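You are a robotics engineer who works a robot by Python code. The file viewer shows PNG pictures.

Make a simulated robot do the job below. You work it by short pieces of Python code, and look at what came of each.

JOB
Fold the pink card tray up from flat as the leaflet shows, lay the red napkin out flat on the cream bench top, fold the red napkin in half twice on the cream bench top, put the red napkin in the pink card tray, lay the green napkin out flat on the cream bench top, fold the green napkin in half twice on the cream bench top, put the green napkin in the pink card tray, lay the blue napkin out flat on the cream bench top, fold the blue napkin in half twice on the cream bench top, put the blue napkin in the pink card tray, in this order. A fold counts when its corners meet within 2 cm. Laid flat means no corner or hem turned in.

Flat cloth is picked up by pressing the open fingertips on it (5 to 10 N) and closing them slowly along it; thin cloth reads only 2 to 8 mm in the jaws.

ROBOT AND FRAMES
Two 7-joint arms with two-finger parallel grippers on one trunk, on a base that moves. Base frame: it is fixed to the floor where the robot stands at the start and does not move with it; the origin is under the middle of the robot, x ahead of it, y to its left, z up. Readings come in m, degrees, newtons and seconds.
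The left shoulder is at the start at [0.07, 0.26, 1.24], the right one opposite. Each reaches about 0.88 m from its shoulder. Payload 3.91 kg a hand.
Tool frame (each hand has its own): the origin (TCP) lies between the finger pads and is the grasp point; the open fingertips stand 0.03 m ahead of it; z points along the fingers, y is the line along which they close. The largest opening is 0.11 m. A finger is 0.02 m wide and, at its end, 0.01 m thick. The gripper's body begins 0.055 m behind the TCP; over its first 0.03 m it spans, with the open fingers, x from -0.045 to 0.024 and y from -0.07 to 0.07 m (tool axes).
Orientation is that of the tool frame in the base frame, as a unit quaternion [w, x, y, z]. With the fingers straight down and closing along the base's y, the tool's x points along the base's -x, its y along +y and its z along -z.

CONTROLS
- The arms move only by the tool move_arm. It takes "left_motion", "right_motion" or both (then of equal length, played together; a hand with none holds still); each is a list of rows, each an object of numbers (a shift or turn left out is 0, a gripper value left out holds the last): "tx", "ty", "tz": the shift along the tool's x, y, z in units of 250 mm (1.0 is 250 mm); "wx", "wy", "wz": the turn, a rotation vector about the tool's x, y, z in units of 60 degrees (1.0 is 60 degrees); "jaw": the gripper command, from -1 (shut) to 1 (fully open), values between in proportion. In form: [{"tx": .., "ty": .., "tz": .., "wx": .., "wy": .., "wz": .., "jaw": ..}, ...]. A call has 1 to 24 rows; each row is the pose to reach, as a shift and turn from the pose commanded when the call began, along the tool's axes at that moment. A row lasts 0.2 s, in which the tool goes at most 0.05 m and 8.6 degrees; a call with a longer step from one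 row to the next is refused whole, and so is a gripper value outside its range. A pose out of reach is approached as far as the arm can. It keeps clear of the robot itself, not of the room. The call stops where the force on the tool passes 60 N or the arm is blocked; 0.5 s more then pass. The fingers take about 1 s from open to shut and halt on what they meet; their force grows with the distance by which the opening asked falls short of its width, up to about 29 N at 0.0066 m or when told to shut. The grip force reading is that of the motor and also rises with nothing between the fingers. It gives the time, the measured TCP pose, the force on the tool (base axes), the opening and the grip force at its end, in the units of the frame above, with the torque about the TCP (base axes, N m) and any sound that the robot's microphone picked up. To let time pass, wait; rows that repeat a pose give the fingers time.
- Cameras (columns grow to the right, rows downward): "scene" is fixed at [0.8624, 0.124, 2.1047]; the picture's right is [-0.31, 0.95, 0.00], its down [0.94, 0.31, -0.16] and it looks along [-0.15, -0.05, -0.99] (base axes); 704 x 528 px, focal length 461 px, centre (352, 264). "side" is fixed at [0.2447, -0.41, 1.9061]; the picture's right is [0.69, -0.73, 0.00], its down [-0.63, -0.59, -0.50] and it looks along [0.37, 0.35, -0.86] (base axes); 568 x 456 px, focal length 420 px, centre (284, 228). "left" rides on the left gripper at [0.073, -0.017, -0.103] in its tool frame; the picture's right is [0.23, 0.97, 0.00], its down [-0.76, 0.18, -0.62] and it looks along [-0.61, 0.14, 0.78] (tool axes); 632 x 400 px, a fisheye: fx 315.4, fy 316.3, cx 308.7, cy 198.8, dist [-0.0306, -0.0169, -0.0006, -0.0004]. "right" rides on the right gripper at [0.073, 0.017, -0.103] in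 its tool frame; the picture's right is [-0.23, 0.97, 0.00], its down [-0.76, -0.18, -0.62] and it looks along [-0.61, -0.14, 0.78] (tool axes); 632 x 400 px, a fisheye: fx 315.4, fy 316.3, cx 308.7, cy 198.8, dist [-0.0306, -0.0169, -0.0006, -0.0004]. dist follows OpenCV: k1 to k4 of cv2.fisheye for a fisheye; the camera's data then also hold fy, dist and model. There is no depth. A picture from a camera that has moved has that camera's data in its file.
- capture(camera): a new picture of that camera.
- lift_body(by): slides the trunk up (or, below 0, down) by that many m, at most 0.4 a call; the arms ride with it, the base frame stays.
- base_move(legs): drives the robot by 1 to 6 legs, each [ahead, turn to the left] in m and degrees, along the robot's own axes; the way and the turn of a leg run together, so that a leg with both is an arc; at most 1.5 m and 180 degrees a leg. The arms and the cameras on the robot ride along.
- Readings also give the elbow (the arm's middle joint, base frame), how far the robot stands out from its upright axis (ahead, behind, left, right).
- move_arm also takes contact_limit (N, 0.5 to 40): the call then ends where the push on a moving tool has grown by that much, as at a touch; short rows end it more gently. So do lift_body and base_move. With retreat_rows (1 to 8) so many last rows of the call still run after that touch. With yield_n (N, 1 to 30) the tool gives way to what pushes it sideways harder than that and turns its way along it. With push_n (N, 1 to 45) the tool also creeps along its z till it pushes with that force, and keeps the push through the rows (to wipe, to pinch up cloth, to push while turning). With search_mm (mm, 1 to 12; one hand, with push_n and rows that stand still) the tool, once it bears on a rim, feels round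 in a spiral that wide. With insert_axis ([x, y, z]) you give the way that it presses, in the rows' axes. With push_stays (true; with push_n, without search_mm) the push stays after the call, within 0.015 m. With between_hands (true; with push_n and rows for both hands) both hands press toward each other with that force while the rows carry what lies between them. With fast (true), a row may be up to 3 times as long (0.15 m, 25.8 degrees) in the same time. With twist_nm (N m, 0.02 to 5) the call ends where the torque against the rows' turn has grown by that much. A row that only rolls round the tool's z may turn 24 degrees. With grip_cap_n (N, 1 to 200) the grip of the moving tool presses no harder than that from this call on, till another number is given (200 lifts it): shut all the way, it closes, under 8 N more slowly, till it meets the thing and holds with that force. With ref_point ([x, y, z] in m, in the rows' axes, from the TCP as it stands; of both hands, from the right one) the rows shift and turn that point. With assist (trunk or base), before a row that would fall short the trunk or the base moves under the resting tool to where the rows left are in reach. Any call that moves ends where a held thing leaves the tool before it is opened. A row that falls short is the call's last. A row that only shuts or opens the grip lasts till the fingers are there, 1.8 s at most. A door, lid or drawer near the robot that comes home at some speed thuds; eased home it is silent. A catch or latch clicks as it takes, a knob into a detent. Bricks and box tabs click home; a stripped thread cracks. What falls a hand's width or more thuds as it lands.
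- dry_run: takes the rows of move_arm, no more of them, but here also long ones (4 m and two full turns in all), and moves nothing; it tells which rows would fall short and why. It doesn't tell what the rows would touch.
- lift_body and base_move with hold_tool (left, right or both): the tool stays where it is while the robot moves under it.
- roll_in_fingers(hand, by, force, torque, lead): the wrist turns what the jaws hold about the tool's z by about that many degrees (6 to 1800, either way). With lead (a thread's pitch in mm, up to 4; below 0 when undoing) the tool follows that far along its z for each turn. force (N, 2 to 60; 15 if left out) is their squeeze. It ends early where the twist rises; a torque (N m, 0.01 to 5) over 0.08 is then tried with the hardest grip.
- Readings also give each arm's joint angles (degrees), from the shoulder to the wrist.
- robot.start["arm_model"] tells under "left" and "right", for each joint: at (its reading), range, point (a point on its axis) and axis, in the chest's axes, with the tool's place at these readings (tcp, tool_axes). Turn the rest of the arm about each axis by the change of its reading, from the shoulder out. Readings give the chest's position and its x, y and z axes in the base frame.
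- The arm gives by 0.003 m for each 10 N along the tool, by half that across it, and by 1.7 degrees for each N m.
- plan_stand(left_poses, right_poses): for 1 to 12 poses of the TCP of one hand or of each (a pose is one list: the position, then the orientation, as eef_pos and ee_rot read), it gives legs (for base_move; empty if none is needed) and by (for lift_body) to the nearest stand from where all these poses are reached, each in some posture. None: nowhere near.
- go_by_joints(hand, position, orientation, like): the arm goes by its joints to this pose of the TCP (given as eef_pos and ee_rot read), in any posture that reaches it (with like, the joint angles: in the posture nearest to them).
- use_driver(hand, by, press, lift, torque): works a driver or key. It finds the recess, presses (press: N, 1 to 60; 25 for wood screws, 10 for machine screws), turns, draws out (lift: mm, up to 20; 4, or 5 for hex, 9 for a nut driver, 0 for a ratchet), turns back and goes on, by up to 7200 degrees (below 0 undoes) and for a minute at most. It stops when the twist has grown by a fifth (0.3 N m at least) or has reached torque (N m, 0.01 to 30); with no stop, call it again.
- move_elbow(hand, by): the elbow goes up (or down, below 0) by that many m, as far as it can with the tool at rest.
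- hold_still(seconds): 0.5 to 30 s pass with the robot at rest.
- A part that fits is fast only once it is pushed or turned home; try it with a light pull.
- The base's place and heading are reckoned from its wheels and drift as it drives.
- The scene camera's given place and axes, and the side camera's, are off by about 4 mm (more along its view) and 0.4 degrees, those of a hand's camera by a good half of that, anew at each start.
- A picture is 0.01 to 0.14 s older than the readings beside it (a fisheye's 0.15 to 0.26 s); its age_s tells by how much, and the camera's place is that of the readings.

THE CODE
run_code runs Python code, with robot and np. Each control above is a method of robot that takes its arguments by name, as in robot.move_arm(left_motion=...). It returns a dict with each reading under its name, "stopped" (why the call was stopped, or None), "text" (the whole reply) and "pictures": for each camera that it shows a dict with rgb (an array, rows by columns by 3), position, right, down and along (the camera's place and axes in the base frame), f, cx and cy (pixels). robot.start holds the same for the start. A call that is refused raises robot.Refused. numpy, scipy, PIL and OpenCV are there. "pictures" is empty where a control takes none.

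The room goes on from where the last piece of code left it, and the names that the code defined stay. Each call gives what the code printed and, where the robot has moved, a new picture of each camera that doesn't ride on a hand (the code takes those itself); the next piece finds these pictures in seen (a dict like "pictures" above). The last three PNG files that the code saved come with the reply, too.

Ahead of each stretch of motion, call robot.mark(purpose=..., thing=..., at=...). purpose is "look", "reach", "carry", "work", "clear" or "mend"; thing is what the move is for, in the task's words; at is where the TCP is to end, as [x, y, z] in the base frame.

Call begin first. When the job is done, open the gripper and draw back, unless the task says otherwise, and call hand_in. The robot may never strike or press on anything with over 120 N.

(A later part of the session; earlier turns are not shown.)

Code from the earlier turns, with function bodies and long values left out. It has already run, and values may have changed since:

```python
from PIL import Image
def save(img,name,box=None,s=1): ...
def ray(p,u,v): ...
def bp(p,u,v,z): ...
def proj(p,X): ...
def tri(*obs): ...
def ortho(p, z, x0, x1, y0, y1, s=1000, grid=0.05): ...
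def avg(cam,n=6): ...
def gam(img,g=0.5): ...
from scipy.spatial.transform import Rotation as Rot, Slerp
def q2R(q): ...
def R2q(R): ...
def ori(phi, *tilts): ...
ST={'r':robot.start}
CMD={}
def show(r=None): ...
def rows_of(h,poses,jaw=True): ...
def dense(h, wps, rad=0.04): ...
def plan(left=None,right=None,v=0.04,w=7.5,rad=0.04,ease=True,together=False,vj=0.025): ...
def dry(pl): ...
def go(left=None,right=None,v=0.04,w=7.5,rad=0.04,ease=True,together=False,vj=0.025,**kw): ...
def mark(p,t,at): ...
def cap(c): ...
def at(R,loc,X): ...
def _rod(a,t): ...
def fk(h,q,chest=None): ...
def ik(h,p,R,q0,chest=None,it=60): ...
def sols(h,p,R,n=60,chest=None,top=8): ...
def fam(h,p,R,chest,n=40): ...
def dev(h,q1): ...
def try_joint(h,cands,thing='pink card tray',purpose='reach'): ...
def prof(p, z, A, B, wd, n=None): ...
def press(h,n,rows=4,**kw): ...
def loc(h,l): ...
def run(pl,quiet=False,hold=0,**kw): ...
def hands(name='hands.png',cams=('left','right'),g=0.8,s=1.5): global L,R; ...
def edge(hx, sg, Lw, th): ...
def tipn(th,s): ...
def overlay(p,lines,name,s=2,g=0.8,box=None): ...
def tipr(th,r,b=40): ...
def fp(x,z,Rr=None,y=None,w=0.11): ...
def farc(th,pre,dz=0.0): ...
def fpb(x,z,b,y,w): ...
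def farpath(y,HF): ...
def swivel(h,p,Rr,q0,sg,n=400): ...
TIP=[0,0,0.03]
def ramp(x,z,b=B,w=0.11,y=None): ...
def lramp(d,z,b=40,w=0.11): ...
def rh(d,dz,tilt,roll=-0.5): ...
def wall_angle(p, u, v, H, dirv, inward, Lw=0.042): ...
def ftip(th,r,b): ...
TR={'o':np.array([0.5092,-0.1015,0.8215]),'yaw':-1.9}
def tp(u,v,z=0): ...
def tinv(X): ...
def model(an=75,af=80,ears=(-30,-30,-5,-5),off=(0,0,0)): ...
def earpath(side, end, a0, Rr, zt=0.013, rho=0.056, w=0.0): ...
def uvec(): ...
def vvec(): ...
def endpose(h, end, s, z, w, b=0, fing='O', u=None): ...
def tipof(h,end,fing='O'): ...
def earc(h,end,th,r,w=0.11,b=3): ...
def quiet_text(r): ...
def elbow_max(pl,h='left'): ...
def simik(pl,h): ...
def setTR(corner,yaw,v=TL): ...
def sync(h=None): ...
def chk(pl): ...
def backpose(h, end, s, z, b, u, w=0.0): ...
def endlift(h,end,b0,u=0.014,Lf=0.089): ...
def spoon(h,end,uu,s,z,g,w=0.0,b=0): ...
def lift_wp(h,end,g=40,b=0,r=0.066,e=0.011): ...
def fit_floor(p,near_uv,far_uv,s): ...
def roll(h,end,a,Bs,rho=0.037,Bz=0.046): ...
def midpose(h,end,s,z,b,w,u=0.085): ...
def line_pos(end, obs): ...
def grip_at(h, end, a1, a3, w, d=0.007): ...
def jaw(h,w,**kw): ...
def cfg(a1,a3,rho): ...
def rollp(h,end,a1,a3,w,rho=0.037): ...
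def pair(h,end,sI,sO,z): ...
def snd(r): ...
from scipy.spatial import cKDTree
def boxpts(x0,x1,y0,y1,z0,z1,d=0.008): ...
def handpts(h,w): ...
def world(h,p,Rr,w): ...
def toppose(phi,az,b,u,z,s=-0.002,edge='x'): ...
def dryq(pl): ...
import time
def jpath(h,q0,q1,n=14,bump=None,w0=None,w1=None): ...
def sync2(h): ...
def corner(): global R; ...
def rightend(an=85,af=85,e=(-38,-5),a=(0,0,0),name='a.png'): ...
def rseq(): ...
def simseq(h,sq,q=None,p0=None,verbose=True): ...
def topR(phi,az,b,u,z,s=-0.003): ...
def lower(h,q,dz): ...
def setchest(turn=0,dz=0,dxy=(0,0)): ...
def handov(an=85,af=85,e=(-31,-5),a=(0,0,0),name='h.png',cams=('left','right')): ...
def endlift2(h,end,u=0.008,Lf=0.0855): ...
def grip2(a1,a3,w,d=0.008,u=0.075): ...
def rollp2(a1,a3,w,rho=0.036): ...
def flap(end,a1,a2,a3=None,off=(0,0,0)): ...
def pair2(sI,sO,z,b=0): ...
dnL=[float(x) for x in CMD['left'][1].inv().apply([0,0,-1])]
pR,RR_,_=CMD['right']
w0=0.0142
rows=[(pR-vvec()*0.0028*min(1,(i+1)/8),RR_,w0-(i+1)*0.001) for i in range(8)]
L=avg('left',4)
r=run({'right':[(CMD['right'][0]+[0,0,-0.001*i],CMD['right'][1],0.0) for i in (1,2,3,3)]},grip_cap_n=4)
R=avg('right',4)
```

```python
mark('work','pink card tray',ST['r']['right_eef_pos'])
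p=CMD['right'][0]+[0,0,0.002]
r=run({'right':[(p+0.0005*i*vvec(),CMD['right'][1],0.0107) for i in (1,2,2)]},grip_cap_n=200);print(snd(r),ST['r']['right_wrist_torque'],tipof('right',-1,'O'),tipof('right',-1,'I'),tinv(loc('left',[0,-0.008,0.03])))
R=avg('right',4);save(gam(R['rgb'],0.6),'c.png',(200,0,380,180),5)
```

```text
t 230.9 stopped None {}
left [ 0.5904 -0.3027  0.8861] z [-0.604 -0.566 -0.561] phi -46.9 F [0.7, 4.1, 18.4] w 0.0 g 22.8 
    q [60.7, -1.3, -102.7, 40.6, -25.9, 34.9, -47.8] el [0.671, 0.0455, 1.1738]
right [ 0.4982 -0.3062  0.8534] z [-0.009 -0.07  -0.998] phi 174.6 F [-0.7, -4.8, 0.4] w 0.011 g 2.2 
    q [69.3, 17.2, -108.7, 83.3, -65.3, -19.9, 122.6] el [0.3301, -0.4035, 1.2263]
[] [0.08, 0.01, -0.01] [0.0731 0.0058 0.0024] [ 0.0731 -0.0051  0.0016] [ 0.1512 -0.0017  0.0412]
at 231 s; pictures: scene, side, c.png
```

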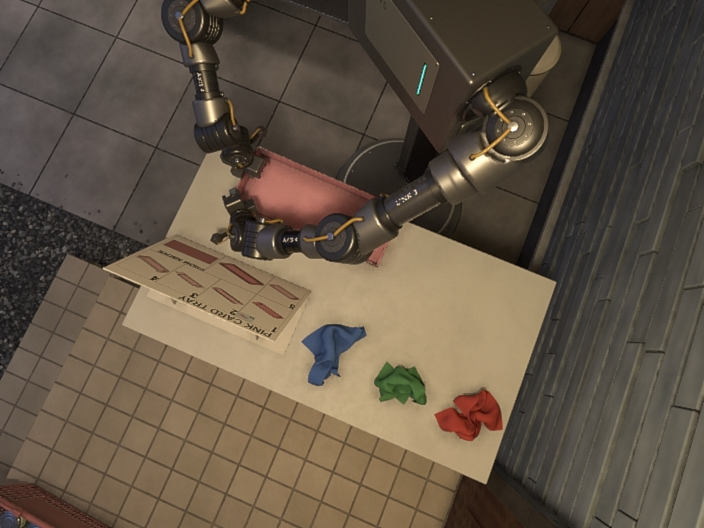

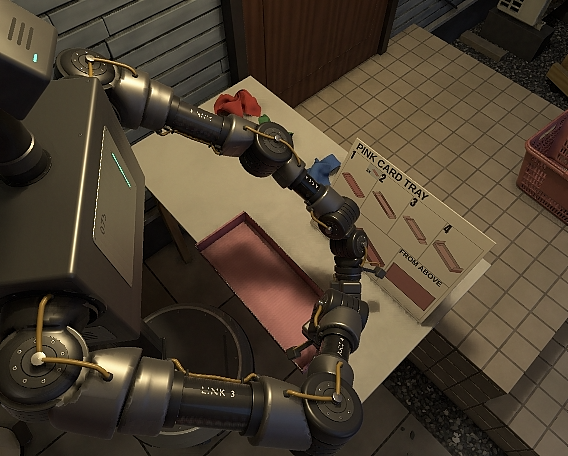

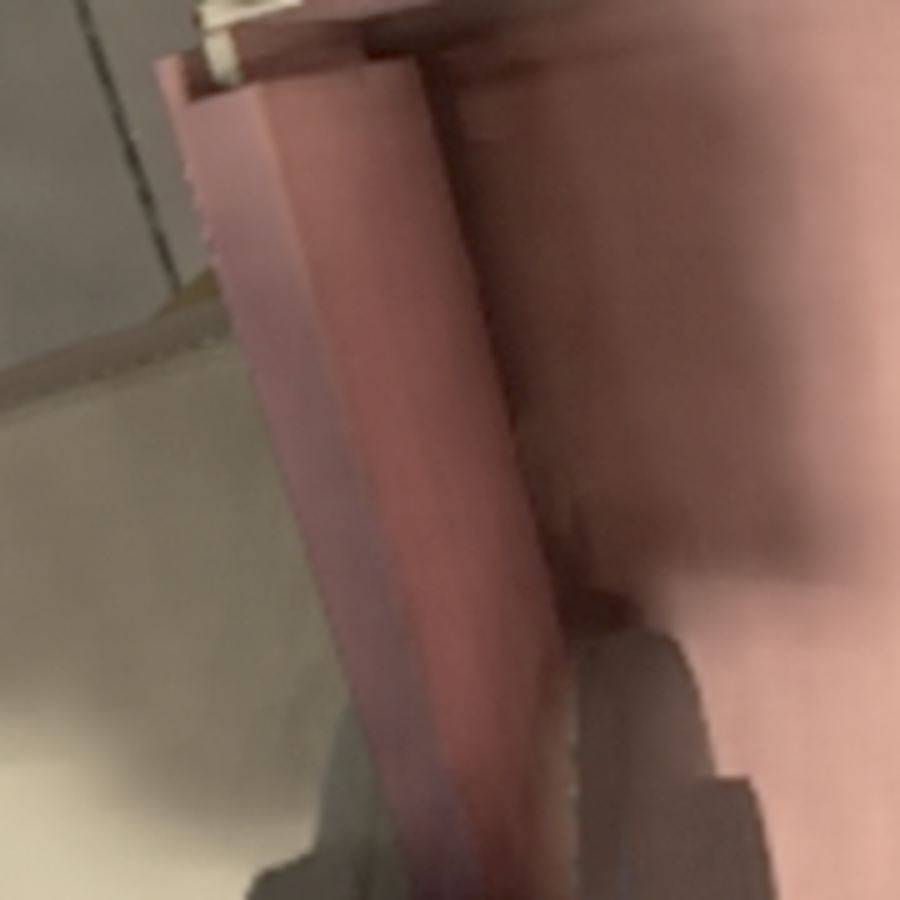

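```python
mark('work','pink card tray',CMD['right'][0]-0.0024*vvec())
r=press('left',30,rows=4,insert_axis=dnL,push_stays=True);print(snd(r),tinv(loc('left',[0,-0.008,0.03])))
p=CMD['right'][0]
r=run({'right':[(p-0.0006*i*vvec(),CMD['right'][1],0.0107) for i in (1,2,3,4,5,5)]});print(snd(r),ST['r']['right_wrist_torque'],tipof('right',-1,'O'),tipof('right',-1,'I'),tinv(loc('left',[0,-0.008,0.03])))
R=avg('right',4);save(gam(R['rgb'],0.6),'c.png',(200,0,380,180),5)
L=avg('left',4);save(gam(L['rgb'],0.7),'a.png',(200,50,350,180),5)
```

```text
>> stops so far: 2, the hardest at 84 N
[] [ 0.15   -0.0018  0.0416]
t 233.9 stopped None {}
left [ 0.5894 -0.3031  0.8864] z [-0.606 -0.572 -0.553] phi -46.9 F [0.7, 3.7, 29.1] w 0.0 g 22.5 
    q [60.3, -1.8, -102.8, 39.1, -25.3, 36.0, -48.1] el [0.667, 0.0447, 1.1709]
right [ 0.4978 -0.3071  0.8545] z [-0.011 -0.066 -0.998] phi 174.8 F [-0.5, 3.5, 1.0] w 0.0111 g 2.4 
    q [69.3, 17.5, -108.7, 82.9, -65.1, -19.5, 121.8] el [0.3271, -0.4064, 1.2238]
[] [0.1, 0.06, -0.01] [0.0727 0.0067 0.0034] [ 0.0727 -0.0044  0.0027] [ 0.1501 -0.0024  0.0417]
at 234 s; pictures: scene, side, c.png, a.png
```

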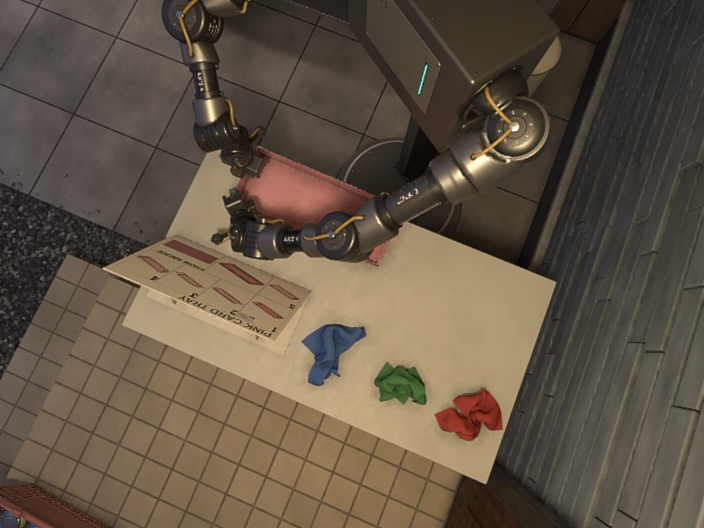

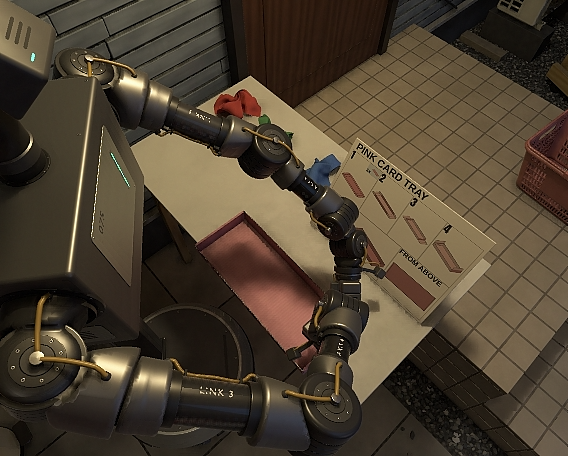

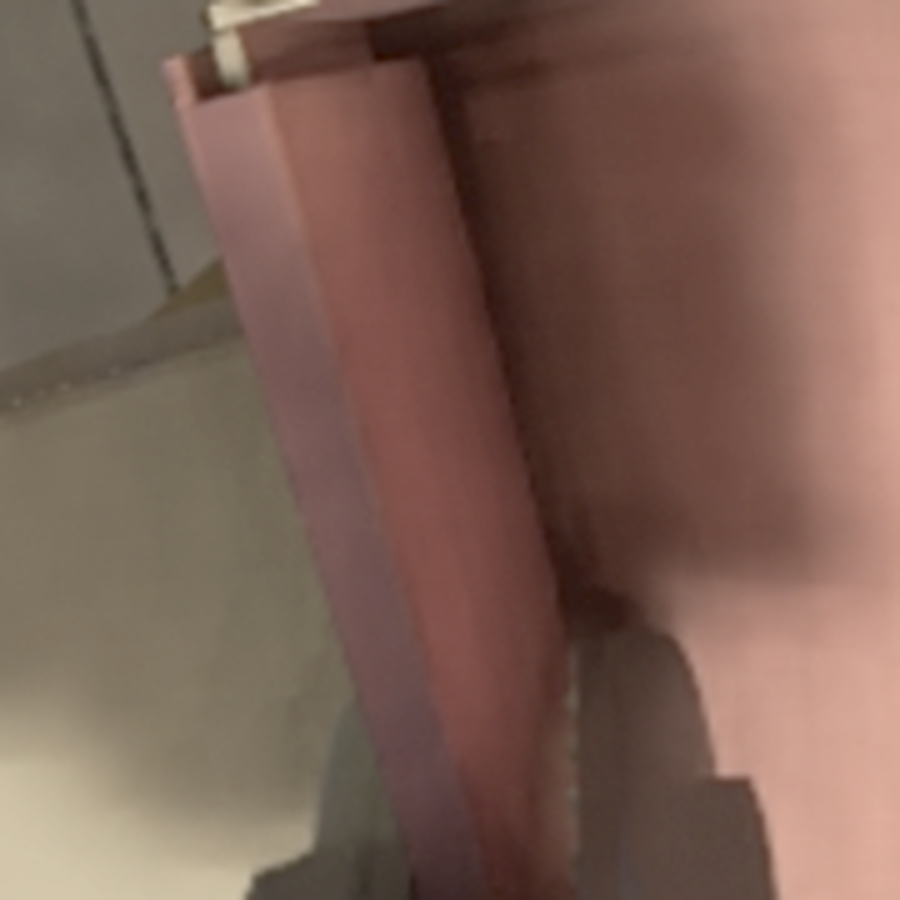

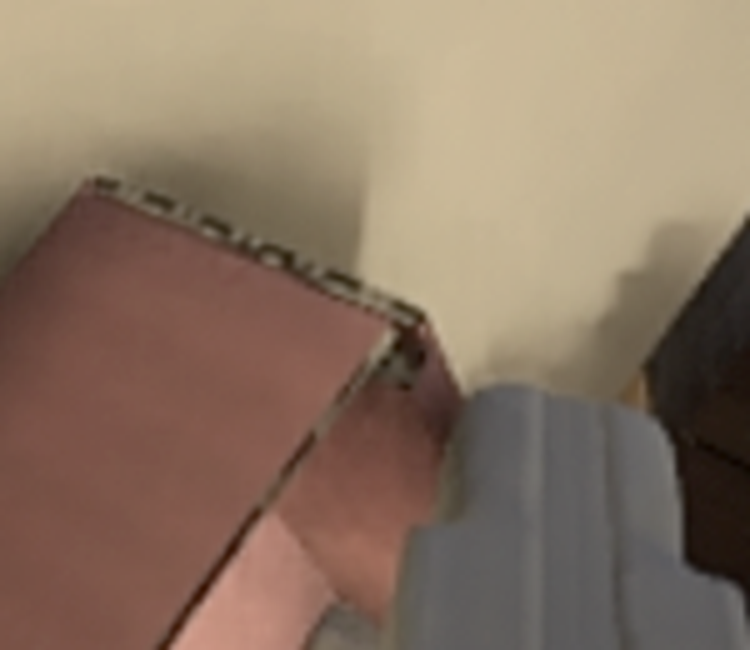

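```python
mark('work','pink card tray',CMD['right'][0])
p=CMD['right'][0]
r=run({'right':[(p,CMD['right'][1],0.0107-0.0007*i) for i in (1,2,3,4,5,5)]});print(snd(r),ST['r']['right_wrist_torque'],tipof('right',-1,'O'),tipof('right',-1,'I'),tinv(loc('left',[0,-0.008,0.03])))
R=avg('right',4);save(gam(R['rgb'],0.6),'c.png',(200,0,380,180),5)
L=avg('left',4);save(gam(L['rgb'],0.7),'a.png',(200,50,350,180),5)
```

```text
>> heard: click, click
t 236.6 stopped None {'heard': 'click, click'}
left [ 0.5895 -0.3025  0.8863] z [-0.61  -0.568 -0.552] phi -47.2 F [0.0, 6.8, 30.2] w 0.0 g 22.4 
    q [60.3, -1.7, -102.9, 39.2, -25.3, 36.1, -48.2] el [0.667, 0.0447, 1.1709]
right [ 0.4987 -0.3078  0.8547] z [-0.003 -0.064 -0.998] phi 174.6 F [3.2, 0.6, 1.7] w 0.0075 g 11.1 
    q [69.2, 17.8, -108.4, 83.1, -64.7, -19.7, 121.6] el [0.3286, -0.4104, 1.227]
['heard: click, click'] [0.38, -0.04, -0.06] [0.0739 0.0054 0.0035] [ 0.0739 -0.002   0.003 ] [ 0.1501 -0.0017  0.0416]
at 237 s; pictures: scene, side, c.png, a.png
```

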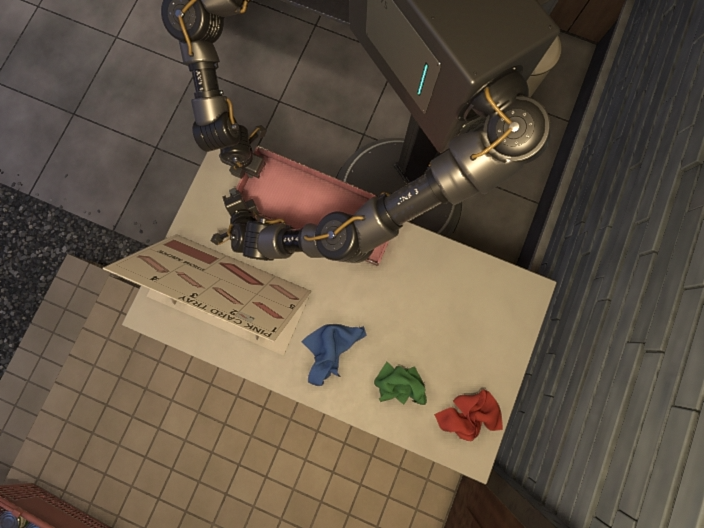

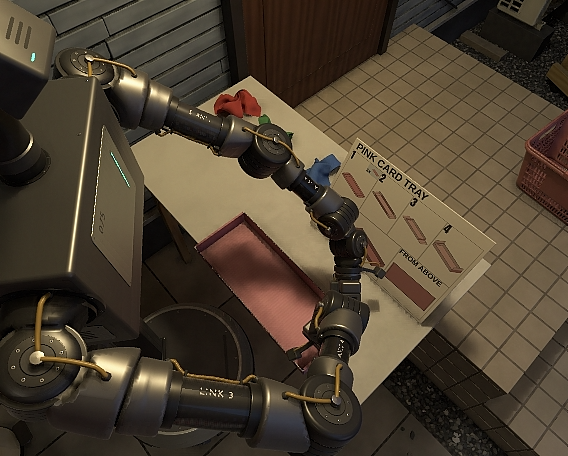

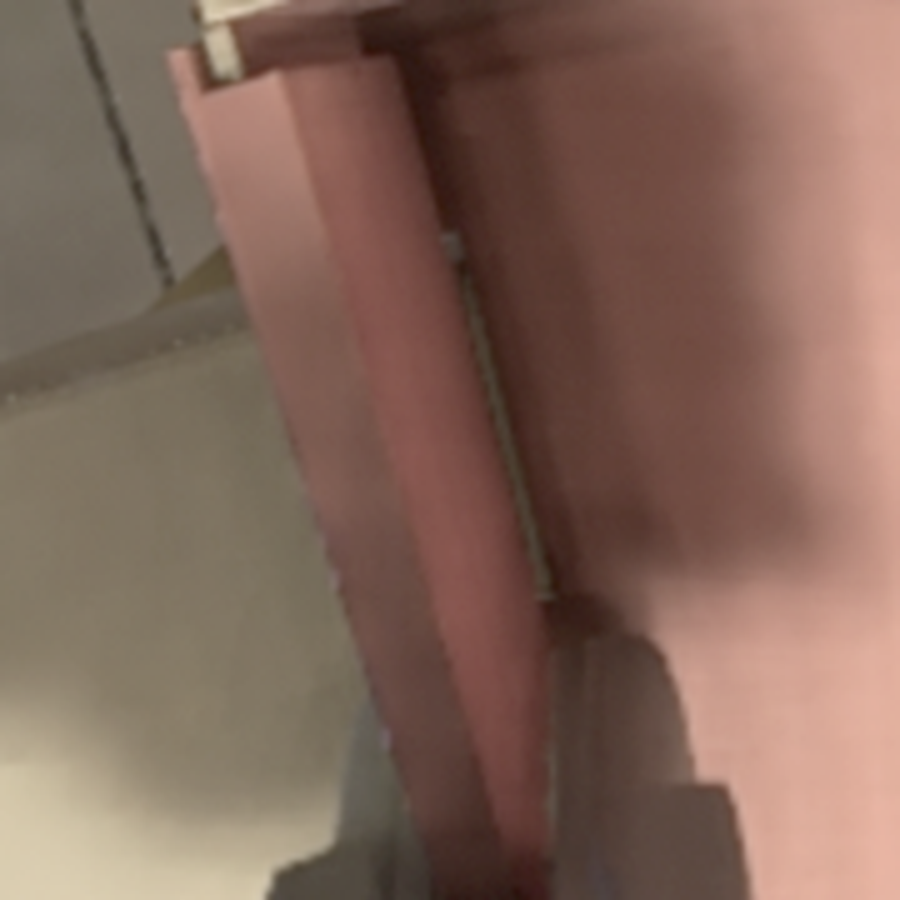

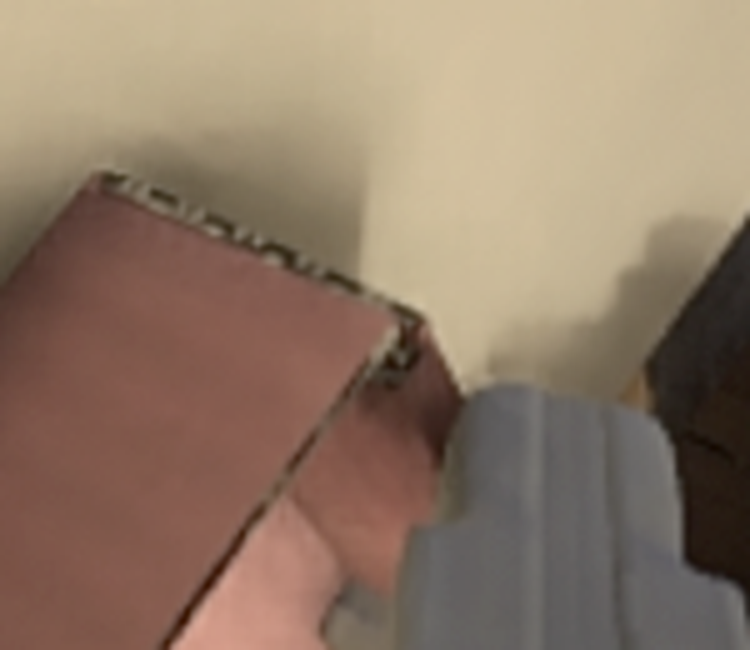

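```python
sync2('left');CMD['right'][2]=0.0072
pL,RL,_=CMD['left'];pR,RR_,_=CMD['right']
d=0.045*uvec()-0.112*vvec()
Rup=ori(-45,('y',0))
wl=[(pL+[0.003,0.003,0.025],None,0.0),(pL+[0.02,0.08,0.07],Slerp([0,1],Rot.concatenate([RL,Rup]))(0.4),0.03),(np.array([0.62,-0.08,0.99]),Rup,0.06)]
wr=[(pR,None,None),(pR+d*0.3+[0,0,0.0005],None,None),(pR+d+[0,0,0.0005],None,None)]
pl=plan(left=wl,right=wr,together=True,v=0.032,rad=0.03)
t=dryq(pl);print(t,len(pl['left']),min(cKDTree(world('right',*a)).query(world('left',*b))[0].min() for a,b in zip(pl['right'],pl['left'])))
if 'every row' in t:
    mark('carry','pink card tray',pR+d);run(pl)
```

```text
every row is in reach 11 0.01453494195441387
  >> stopped in row 3 (right hand): the held thing left the tool; the commanded pose is now the measured one
t 237.6 stopped stopped in row 3 (right hand): the held thing left the tool; the commanded pose is now the measured one {}
left [ 0.592  -0.2995  0.8935] z [-0.591 -0.553 -0.587] phi -46.7 F [-0.9, -0.4, -1.1] w 0.014 g 0.0 
    q [61.7, 1.2, -101.3, 46.4, -27.8, 30.3, -47.0] el [0.6815, 0.0546, 1.1805]
right [ 0.4997 -0.313   0.8553] z [-0.006 -0.052 -0.999] phi 174.8 F [-1.4, -0.3, 1.2] w 0.0083 g 0.1 
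    q [69.4, 18.1, -108.0, 83.3, -65.0, -19.2, 121.3] el [0.3252, -0.4098, 1.225]
at 238 s; pictures: scene, side
```

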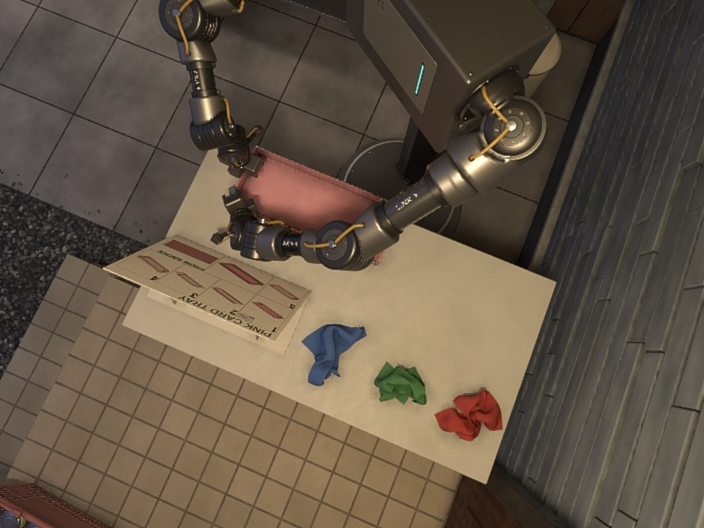

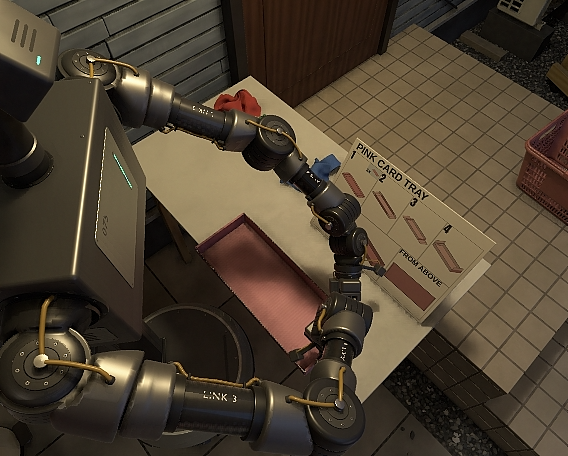

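```python
sync();CMD['left'][2]=0.014
pL,RL,_=CMD['left'];p1,_,_=CMD['right']
R0_=ori(TR['yaw']+180)
mark('carry','pink card tray',pR+d)
r=run(plan(left=[(pL+[0.012,0.045,0.045],Slerp([0,1],Rot.concatenate([RL,Rup]))(0.2),0.03)],right=[(p1+[0,-0.001,0],R0_,0.0)]),quiet=True,grip_cap_n=12,hold=1);show()
pl=plan(left=[(np.array([0.62,-0.08,0.99]),Rup,0.06)],right=[(pR+d+[0,0,0.0005],R0_,None)],v=0.032)
t=dryq(pl);print(t)
if 'every row' in t and not r['stopped']: run(pl)
```

```text
t 240.2 stopped None {}
left [ 0.6051 -0.2526  0.9377] z [-0.497 -0.472 -0.728] phi -46.0 F [-0.8, -0.1, -0.2] w 0.0298 g 0.1 
    q [68.6, 11.2, -99.8, 70.7, -36.7, 13.1, -39.2] el [0.7411, 0.0966, 1.2272]
right [ 0.4987 -0.31    0.8565] z [-0.    -0.006 -1.   ] phi 174.8 F [0.8, -0.4, -0.5] w 0.006 g 12.1 
    q [69.1, 19.4, -107.1, 83.5, -63.9, -17.2, 119.5] el [0.3169, -0.4132, 1.2264]
every row is in reach
t 242.7 stopped None {}
left [ 0.6205 -0.0767  0.9879] z [-0.005 -0.002 -1.   ] phi -44.9 F [0.8, -0.4, 0.0] w 0.0599 g 0.1 
    q [86.2, 12.9, -109.8, 107.7, -71.0, -9.6, -2.4] el [0.7692, 0.0908, 1.3333]
right [ 0.5307 -0.4196  0.8547] z [-0.    -0.006 -1.   ] phi 175.0 F [-0.4, 0.0, -0.7] w 0.006 g 12.4 
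    q [71.5, 18.0, -109.6, 59.0, -59.5, -3.0, 99.6] el [0.33, -0.413, 1.2403]
at 243 s; pictures: scene, side
```

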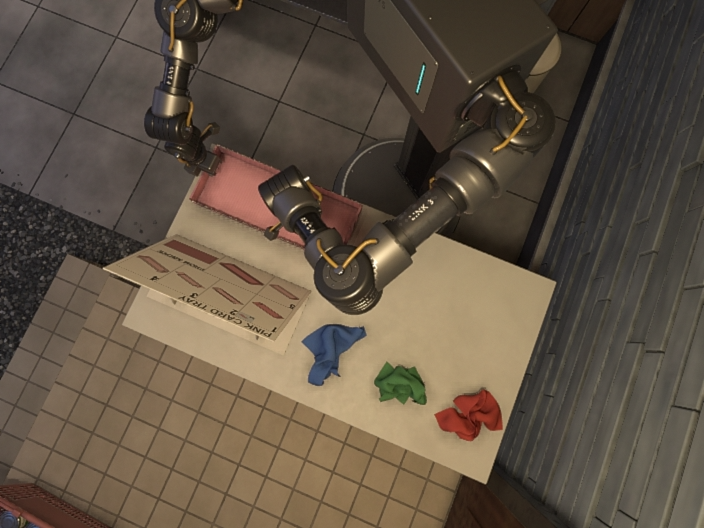

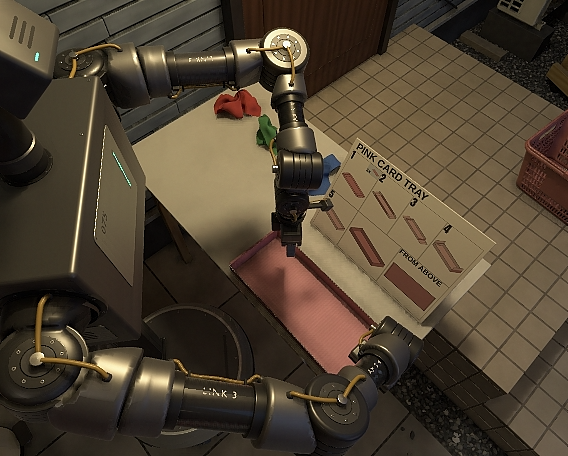

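```python
S=avg('scene',12);D=avg('side',12)
Sg=dict(S);Sg['rgb']=gam(S['rgb'],0.7)
ortho(Sg,0.8205,0.42,1.14,-0.52,0.66,1200).save('a.png')
Sg['rgb']=gam(S['rgb'],0.55)
ortho(Sg,0.835,0.80,1.08,-0.04,0.62,2400).save('b.png')
```

```text
at 243 s; pictures: a.png, b.png
```

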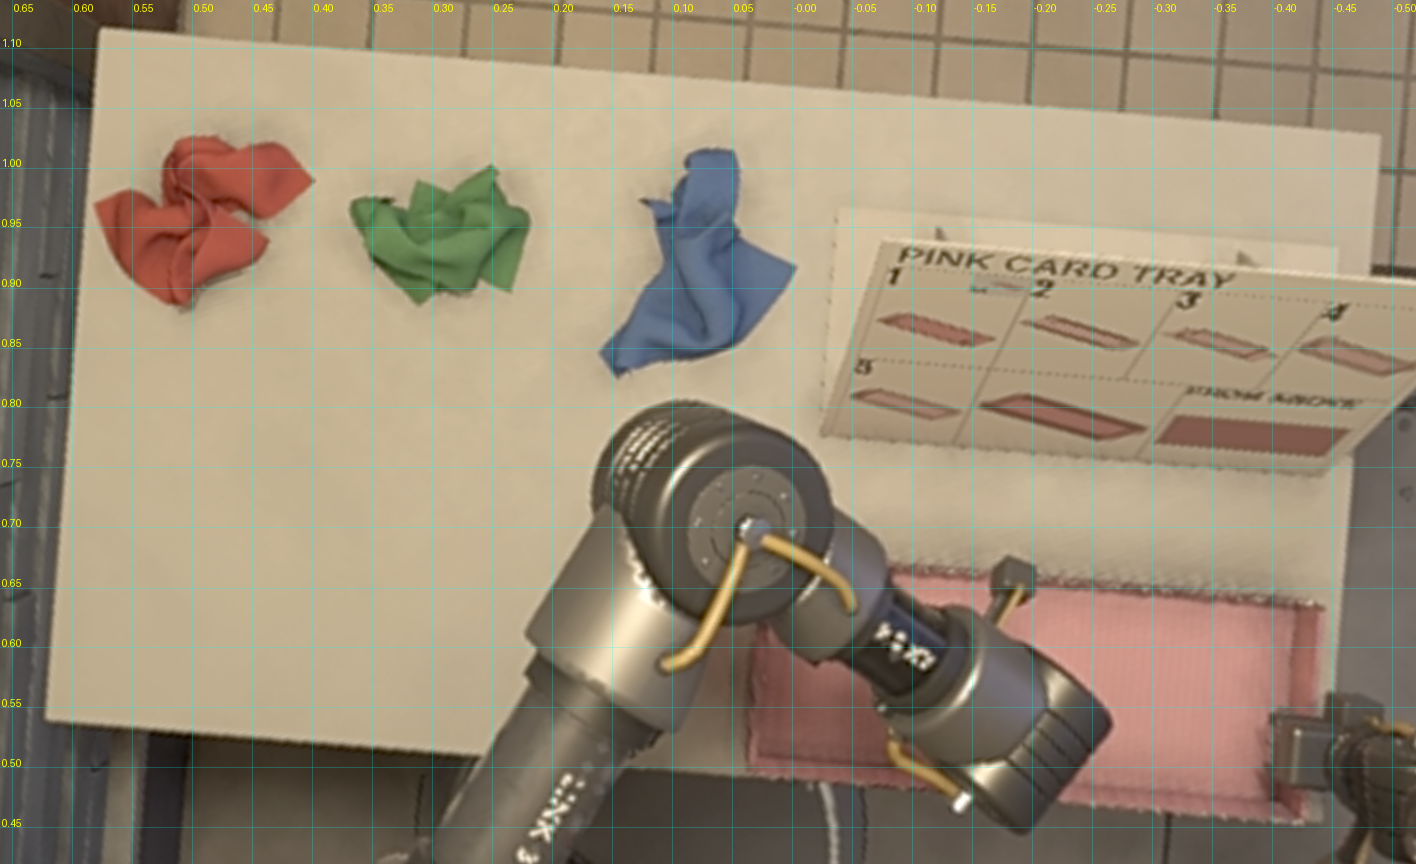

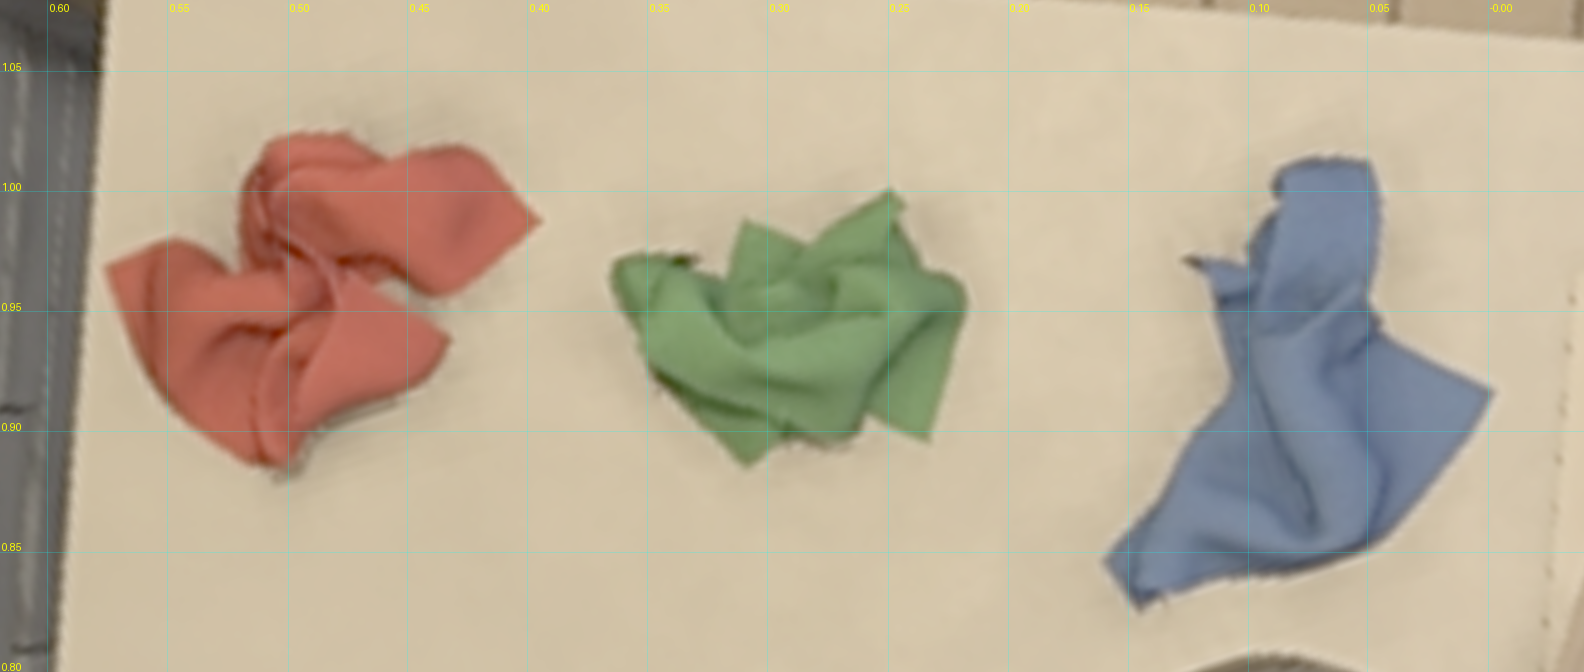

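```python
print(ST['r']['robot x, y, heading'],ST['r']['chest position'])
ch0=list(ST['r']['chest position']);ax0=np.array(ST['r']['chest axes']).copy();H0=ST['r']['robot x, y, heading'][2]
SEED={'left':[np.array(x,float) for x in ([62,0,-120,88,-62,-27,0],[75,-10,-140,70,-30,-60,40],[50,20,-80,90,-70,0,-20])],
      'right':[np.array(x,float) for x in ([62,0,-120,88,-62,-27,0],[75,-10,-140,70,-30,-60,40],[50,20,-80,90,-70,0,-20])]}
def reach(h,p,Rr,ymax=0.62):
    best=None
    for s in SEED[h]:
        q,ok=ik(h,np.array(p),Rr,s,None,35)
        if ok:
            e=fk(h,q)[2][3]
            if h=='right' or e[1]<=ymax: return 'o'
            best='e'
    return best or '.'
def grid(h,tilt,xs=(0.97,0.9,0.82,0.74,0.66,0.58),ys=(0.55,0.45,0.35,0.25,0.15,0.05)):
    Rr=ori(0 if h=='left' else -30,('y',-tilt))
    return [''.join(reach(h,at(Rr,TIP,[x,y,0.825]),Rr) for y in ys) for x in xs]
t0=time.time()
for hd,bx,cz in ((10,0.0,1.25),(10,0.06,1.25),(10,0.06,1.35),(18,0.06,1.25)):
    setchest(hd-H0,cz-ch0[2],(bx,0))
    G=[grid(h,t) for h in ('left','right') for t in (0,35,-35)]
    print('heading',hd,'fwd',bx,'z',cz,'  L0 L+35 L-35 | R0 R+35 R-35')
    for i in range(6): print('    ','  '.join(g[i] for g in G))
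setchest();print(time.time()-t0)
```

```text
[0.2238, 0.1177, -38.9] [0.2234, 0.12, 1.3682]
heading 10 fwd 0.0 z 1.25   L0 L+35 L-35 | R0 R+35 R-35
     ......  oooo..  ......  ......  ...ooo  ......
     ......  ooooo.  ......  ....oo  ...ooo  ......
     oooo..  eoooo.  ......  ....oo  ...ooo  ......
     ooooo.  eooooo  ......  ...ooo  ...ooo  .....o
     eoooo.  eeooo.  .ooo..  ...ooo  ....oo  ....oo
     eooooo  eeoooo  ooooo.  ...ooo  .....o  ...ooo
heading 10 fwd 0.06 z 1.25   L0 L+35 L-35 | R0 R+35 R-35
     ......  ooooo.  ......  .....o  ...ooo  ......
     oooo..  eoooo.  ......  ....oo  ...ooo  ......
     ooooo.  eooooo  ......  ...ooo  ...ooo  .....o
     eoooo.  eeooo.  ..o...  ...ooo  ...ooo  ....oo
     eooooo  eeoooo  ooooo.  ...ooo  .....o  ...ooo
     eoooo.  eooooo  ooooo.  ...ooo  ......  ...ooo
heading 10 fwd 0.06 z 1.35   L0 L+35 L-35 | R0 R+35 R-35
     ......  oooo..  ......  ......  ...ooo  ......
     ......  ooooo.  ......  ....oo  ...ooo  ......
     ooooo.  eoooo.  ......  ...ooo  ...ooo  ......
     ooooo.  eeooo.  ......  ...ooo  ...o.o  ....oo
     eooooo  eeooo.  oooo..  ...ooo  ...ooo  ....oo
     eooooo  eeoooo  ooooo.  ...ooo  ...ooo  ...ooo
heading 18 fwd 0.06 z 1.25   L0 L+35 L-35 | R0 R+35 R-35
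     ......  oooo..  ......  ....oo  ..oooo  ......
     ......  ooooo.  ......  ...ooo  ..oooo  ......
     oooo..  eoooo.  ......  ..oooo  ..oooo  ....oo
     ooooo.  eoooo.  ......  ..oooo  ...ooo  ...ooo
     eoooo.  eeoooo  oooo..  ..oooo  .....o  ...ooo
     eoooo.  eeoooo  ooooo.  ..oooo  ......  ..oooo
61.07580065727234
at 243 s; pictures: none, as the robot has not moved
```

```python
p=CMD['right'][0]+0.025*uvec()
mark('carry','pink card tray',p);r=run(plan(right=[(p,None,None)],v=0.02),quiet=True)
CMD['right'][2]=0.006
pl=plan(right=[(p+[0,0,0.002],None,0.03),(p+[0,0.002,0.075],None,0.04),(np.array([0.47,-0.24,1.0]),ori(215),0.05)],rad=0.03)
t=dryq(pl);print(t,simik(pl,'right')[1])
mark('clear','pink card tray',[0.47,-0.24,1.0]);run(pl,grip_cap_n=200)
mark('reach','red napkin',[0.68,0.29,0.99])
r=robot.base_move(legs=[[0.065,52]]);ST['r']=r;sync();show();print(quiet_text(r),r['robot x, y, heading'],r['chest position'])
```

```text
every row is in reach [  84.   18. -105.  115.  -77.  -12.  112.]
t 246.4 stopped None {}
left [ 0.6206 -0.0768  0.9877] z [-0.005 -0.002 -1.   ] phi -44.9 F [0.8, 0.4, 0.0] w 0.0599 g 0.1 
    q [87.2, 12.4, -111.5, 107.7, -69.3, -9.1, -2.1] el [0.7651, 0.0875, 1.3395]
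right [ 0.4684 -0.235   0.9997] z [ 0.006 -0.005 -1.   ] phi -145.3 F [0.3, 0.2, -0.2] w 0.0499 g 0.1 
    q [89.0, 16.4, -112.5, 115.9, -69.7, -11.2, 114.4] el [0.3541, -0.4229, 1.3526]
t 249.6 stopped None {}
left [0.6841 0.3012 0.9877] z [ 0.    -0.006 -1.   ] phi 7.3 F [0.6, 0.2, 0.5] w 0.0599 g 0.0 
    q [87.2, 12.4, -111.5, 107.7, -69.3, -9.1, -2.1] el [0.6412, 0.5154, 1.3404]
right [0.7159 0.0828 0.9992] z [ 0.006 -0.006 -1.   ] phi -92.6 F [-0.1, 0.2, 0.2] w 0.0499 g 0.2 
    q [89.0, 16.2, -112.6, 115.6, -70.0, -10.7, 113.8] el [0.7909, -0.1196, 1.3514]
[] [0.288, 0.1048, 13.4] [0.2831, 0.1073, 1.3688]
at 250 s; pictures: scene, side
```

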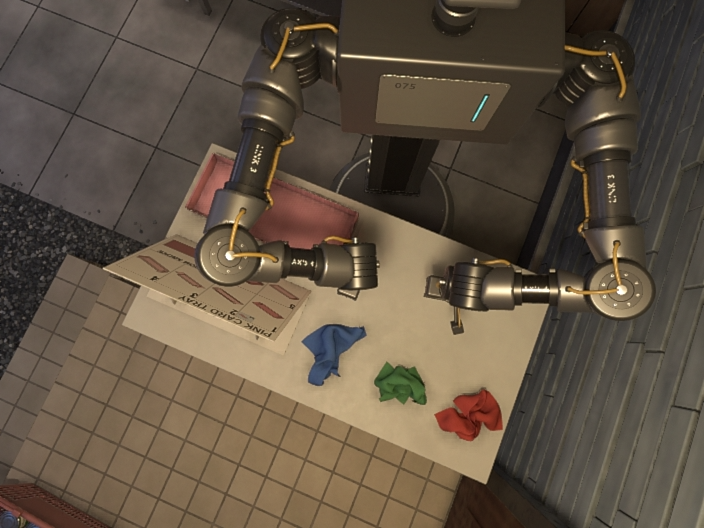

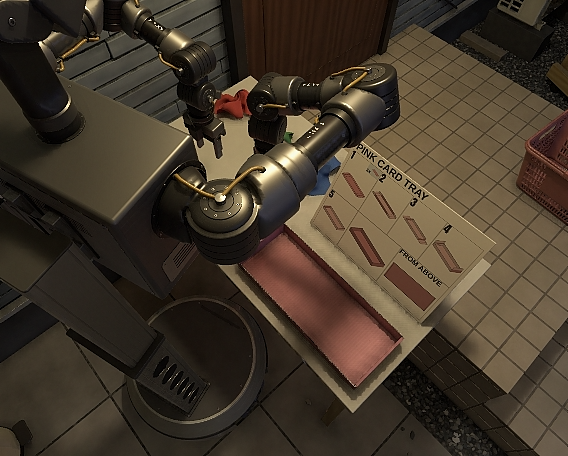

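```python
ch0=list(ST['r']['chest position']);ax0=np.array(ST['r']['chest axes']).copy();H0=ST['r']['robot x, y, heading'][2]
Dold=D;S=avg('scene',16)
i1=Image.fromarray(gam(S['rgb'],0.55)).crop((428,378,512,448)).resize((840,700),Image.BICUBIC)
i2=Image.fromarray(gam(Dold['rgb'],0.55)).crop((207,80,267,130)).resize((840,700),Image.BICUBIC)
im=Image.new('RGB',(1680,700));im.paste(i1,(0,0));im.paste(i2,(840,0));im.save('a.png')
hands('h.png')
```

```text
at 250 s; pictures: a.png, h.png
```

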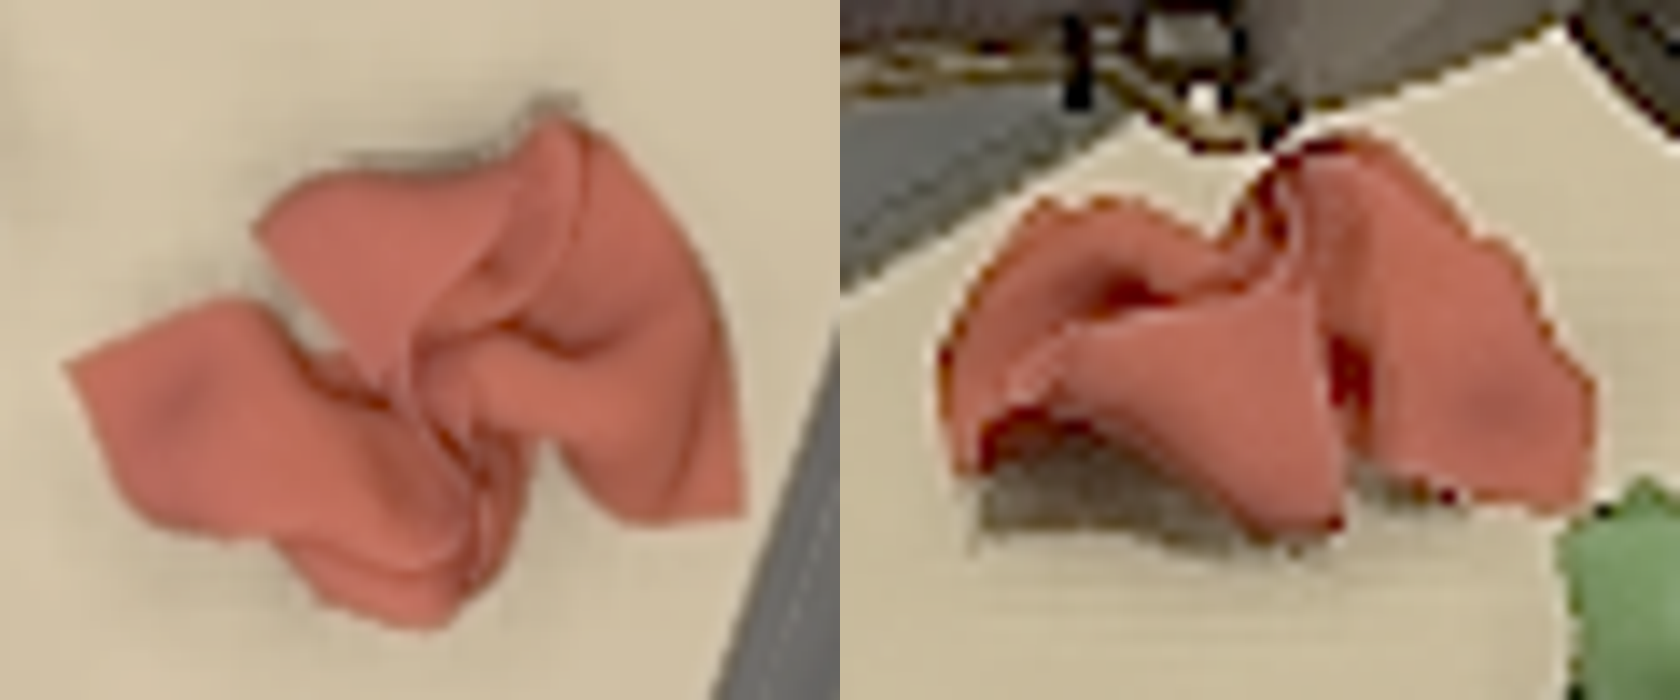

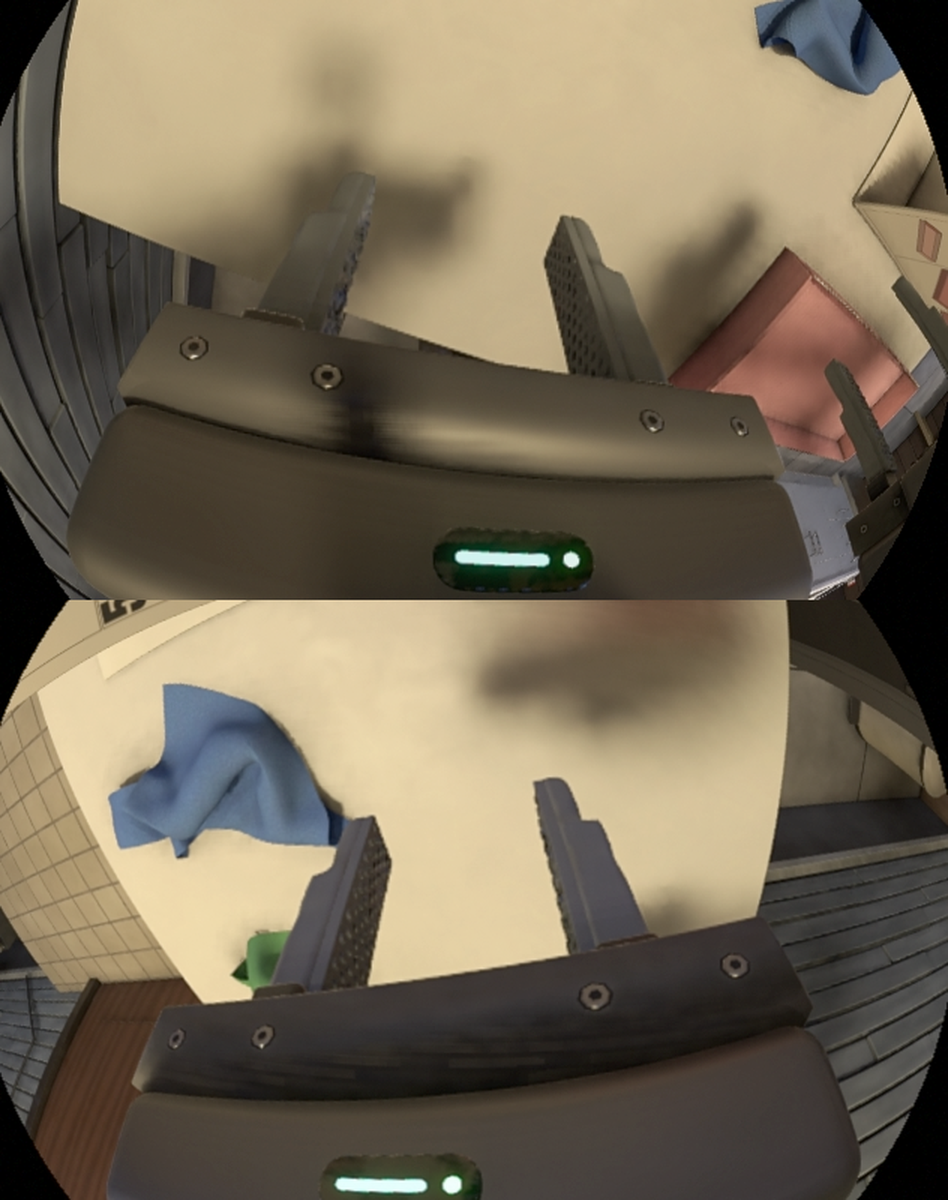

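```python
ZT=0.8200
print('bench corner',bp(L,60/1.5,203/1.5,ZT),bp(S,555,282,ZT))
print('leaflet foot',bp(L,855/1.5,203/1.5,ZT),bp(S,310,290,ZT))
print('blue corner',bp(R,164/1.5,85/1.5,ZT+0.003),bp(S,303,342,ZT+0.003))
Sg=dict(S);Sg['rgb']=gam(S['rgb'],0.7)
a=ortho(Sg,ZT,0.48,1.04,-0.1,0.66,1000);b=ortho(L,ZT,0.48,1.04,-0.1,0.66,1000);c=ortho(R,ZT,0.48,1.04,-0.1,0.66,1000)
im=Image.new('RGB',(1520,1120));im.paste(a,(0,0));im.paste(b,(760,0));im.paste(c,(0,560));im.save('a.png')
```

```text
bench corner [0.5295 0.6139 0.82  ] [0.5412 0.618  0.82  ]
leaflet foot [ 0.7656 -0.029   0.82  ] [ 0.7752 -0.028   0.82  ]
blue corner [ 0.902  -0.0068  0.823 ] [0.9168 0.0004 0.823 ]
at 250 s; pictures: a.png
```

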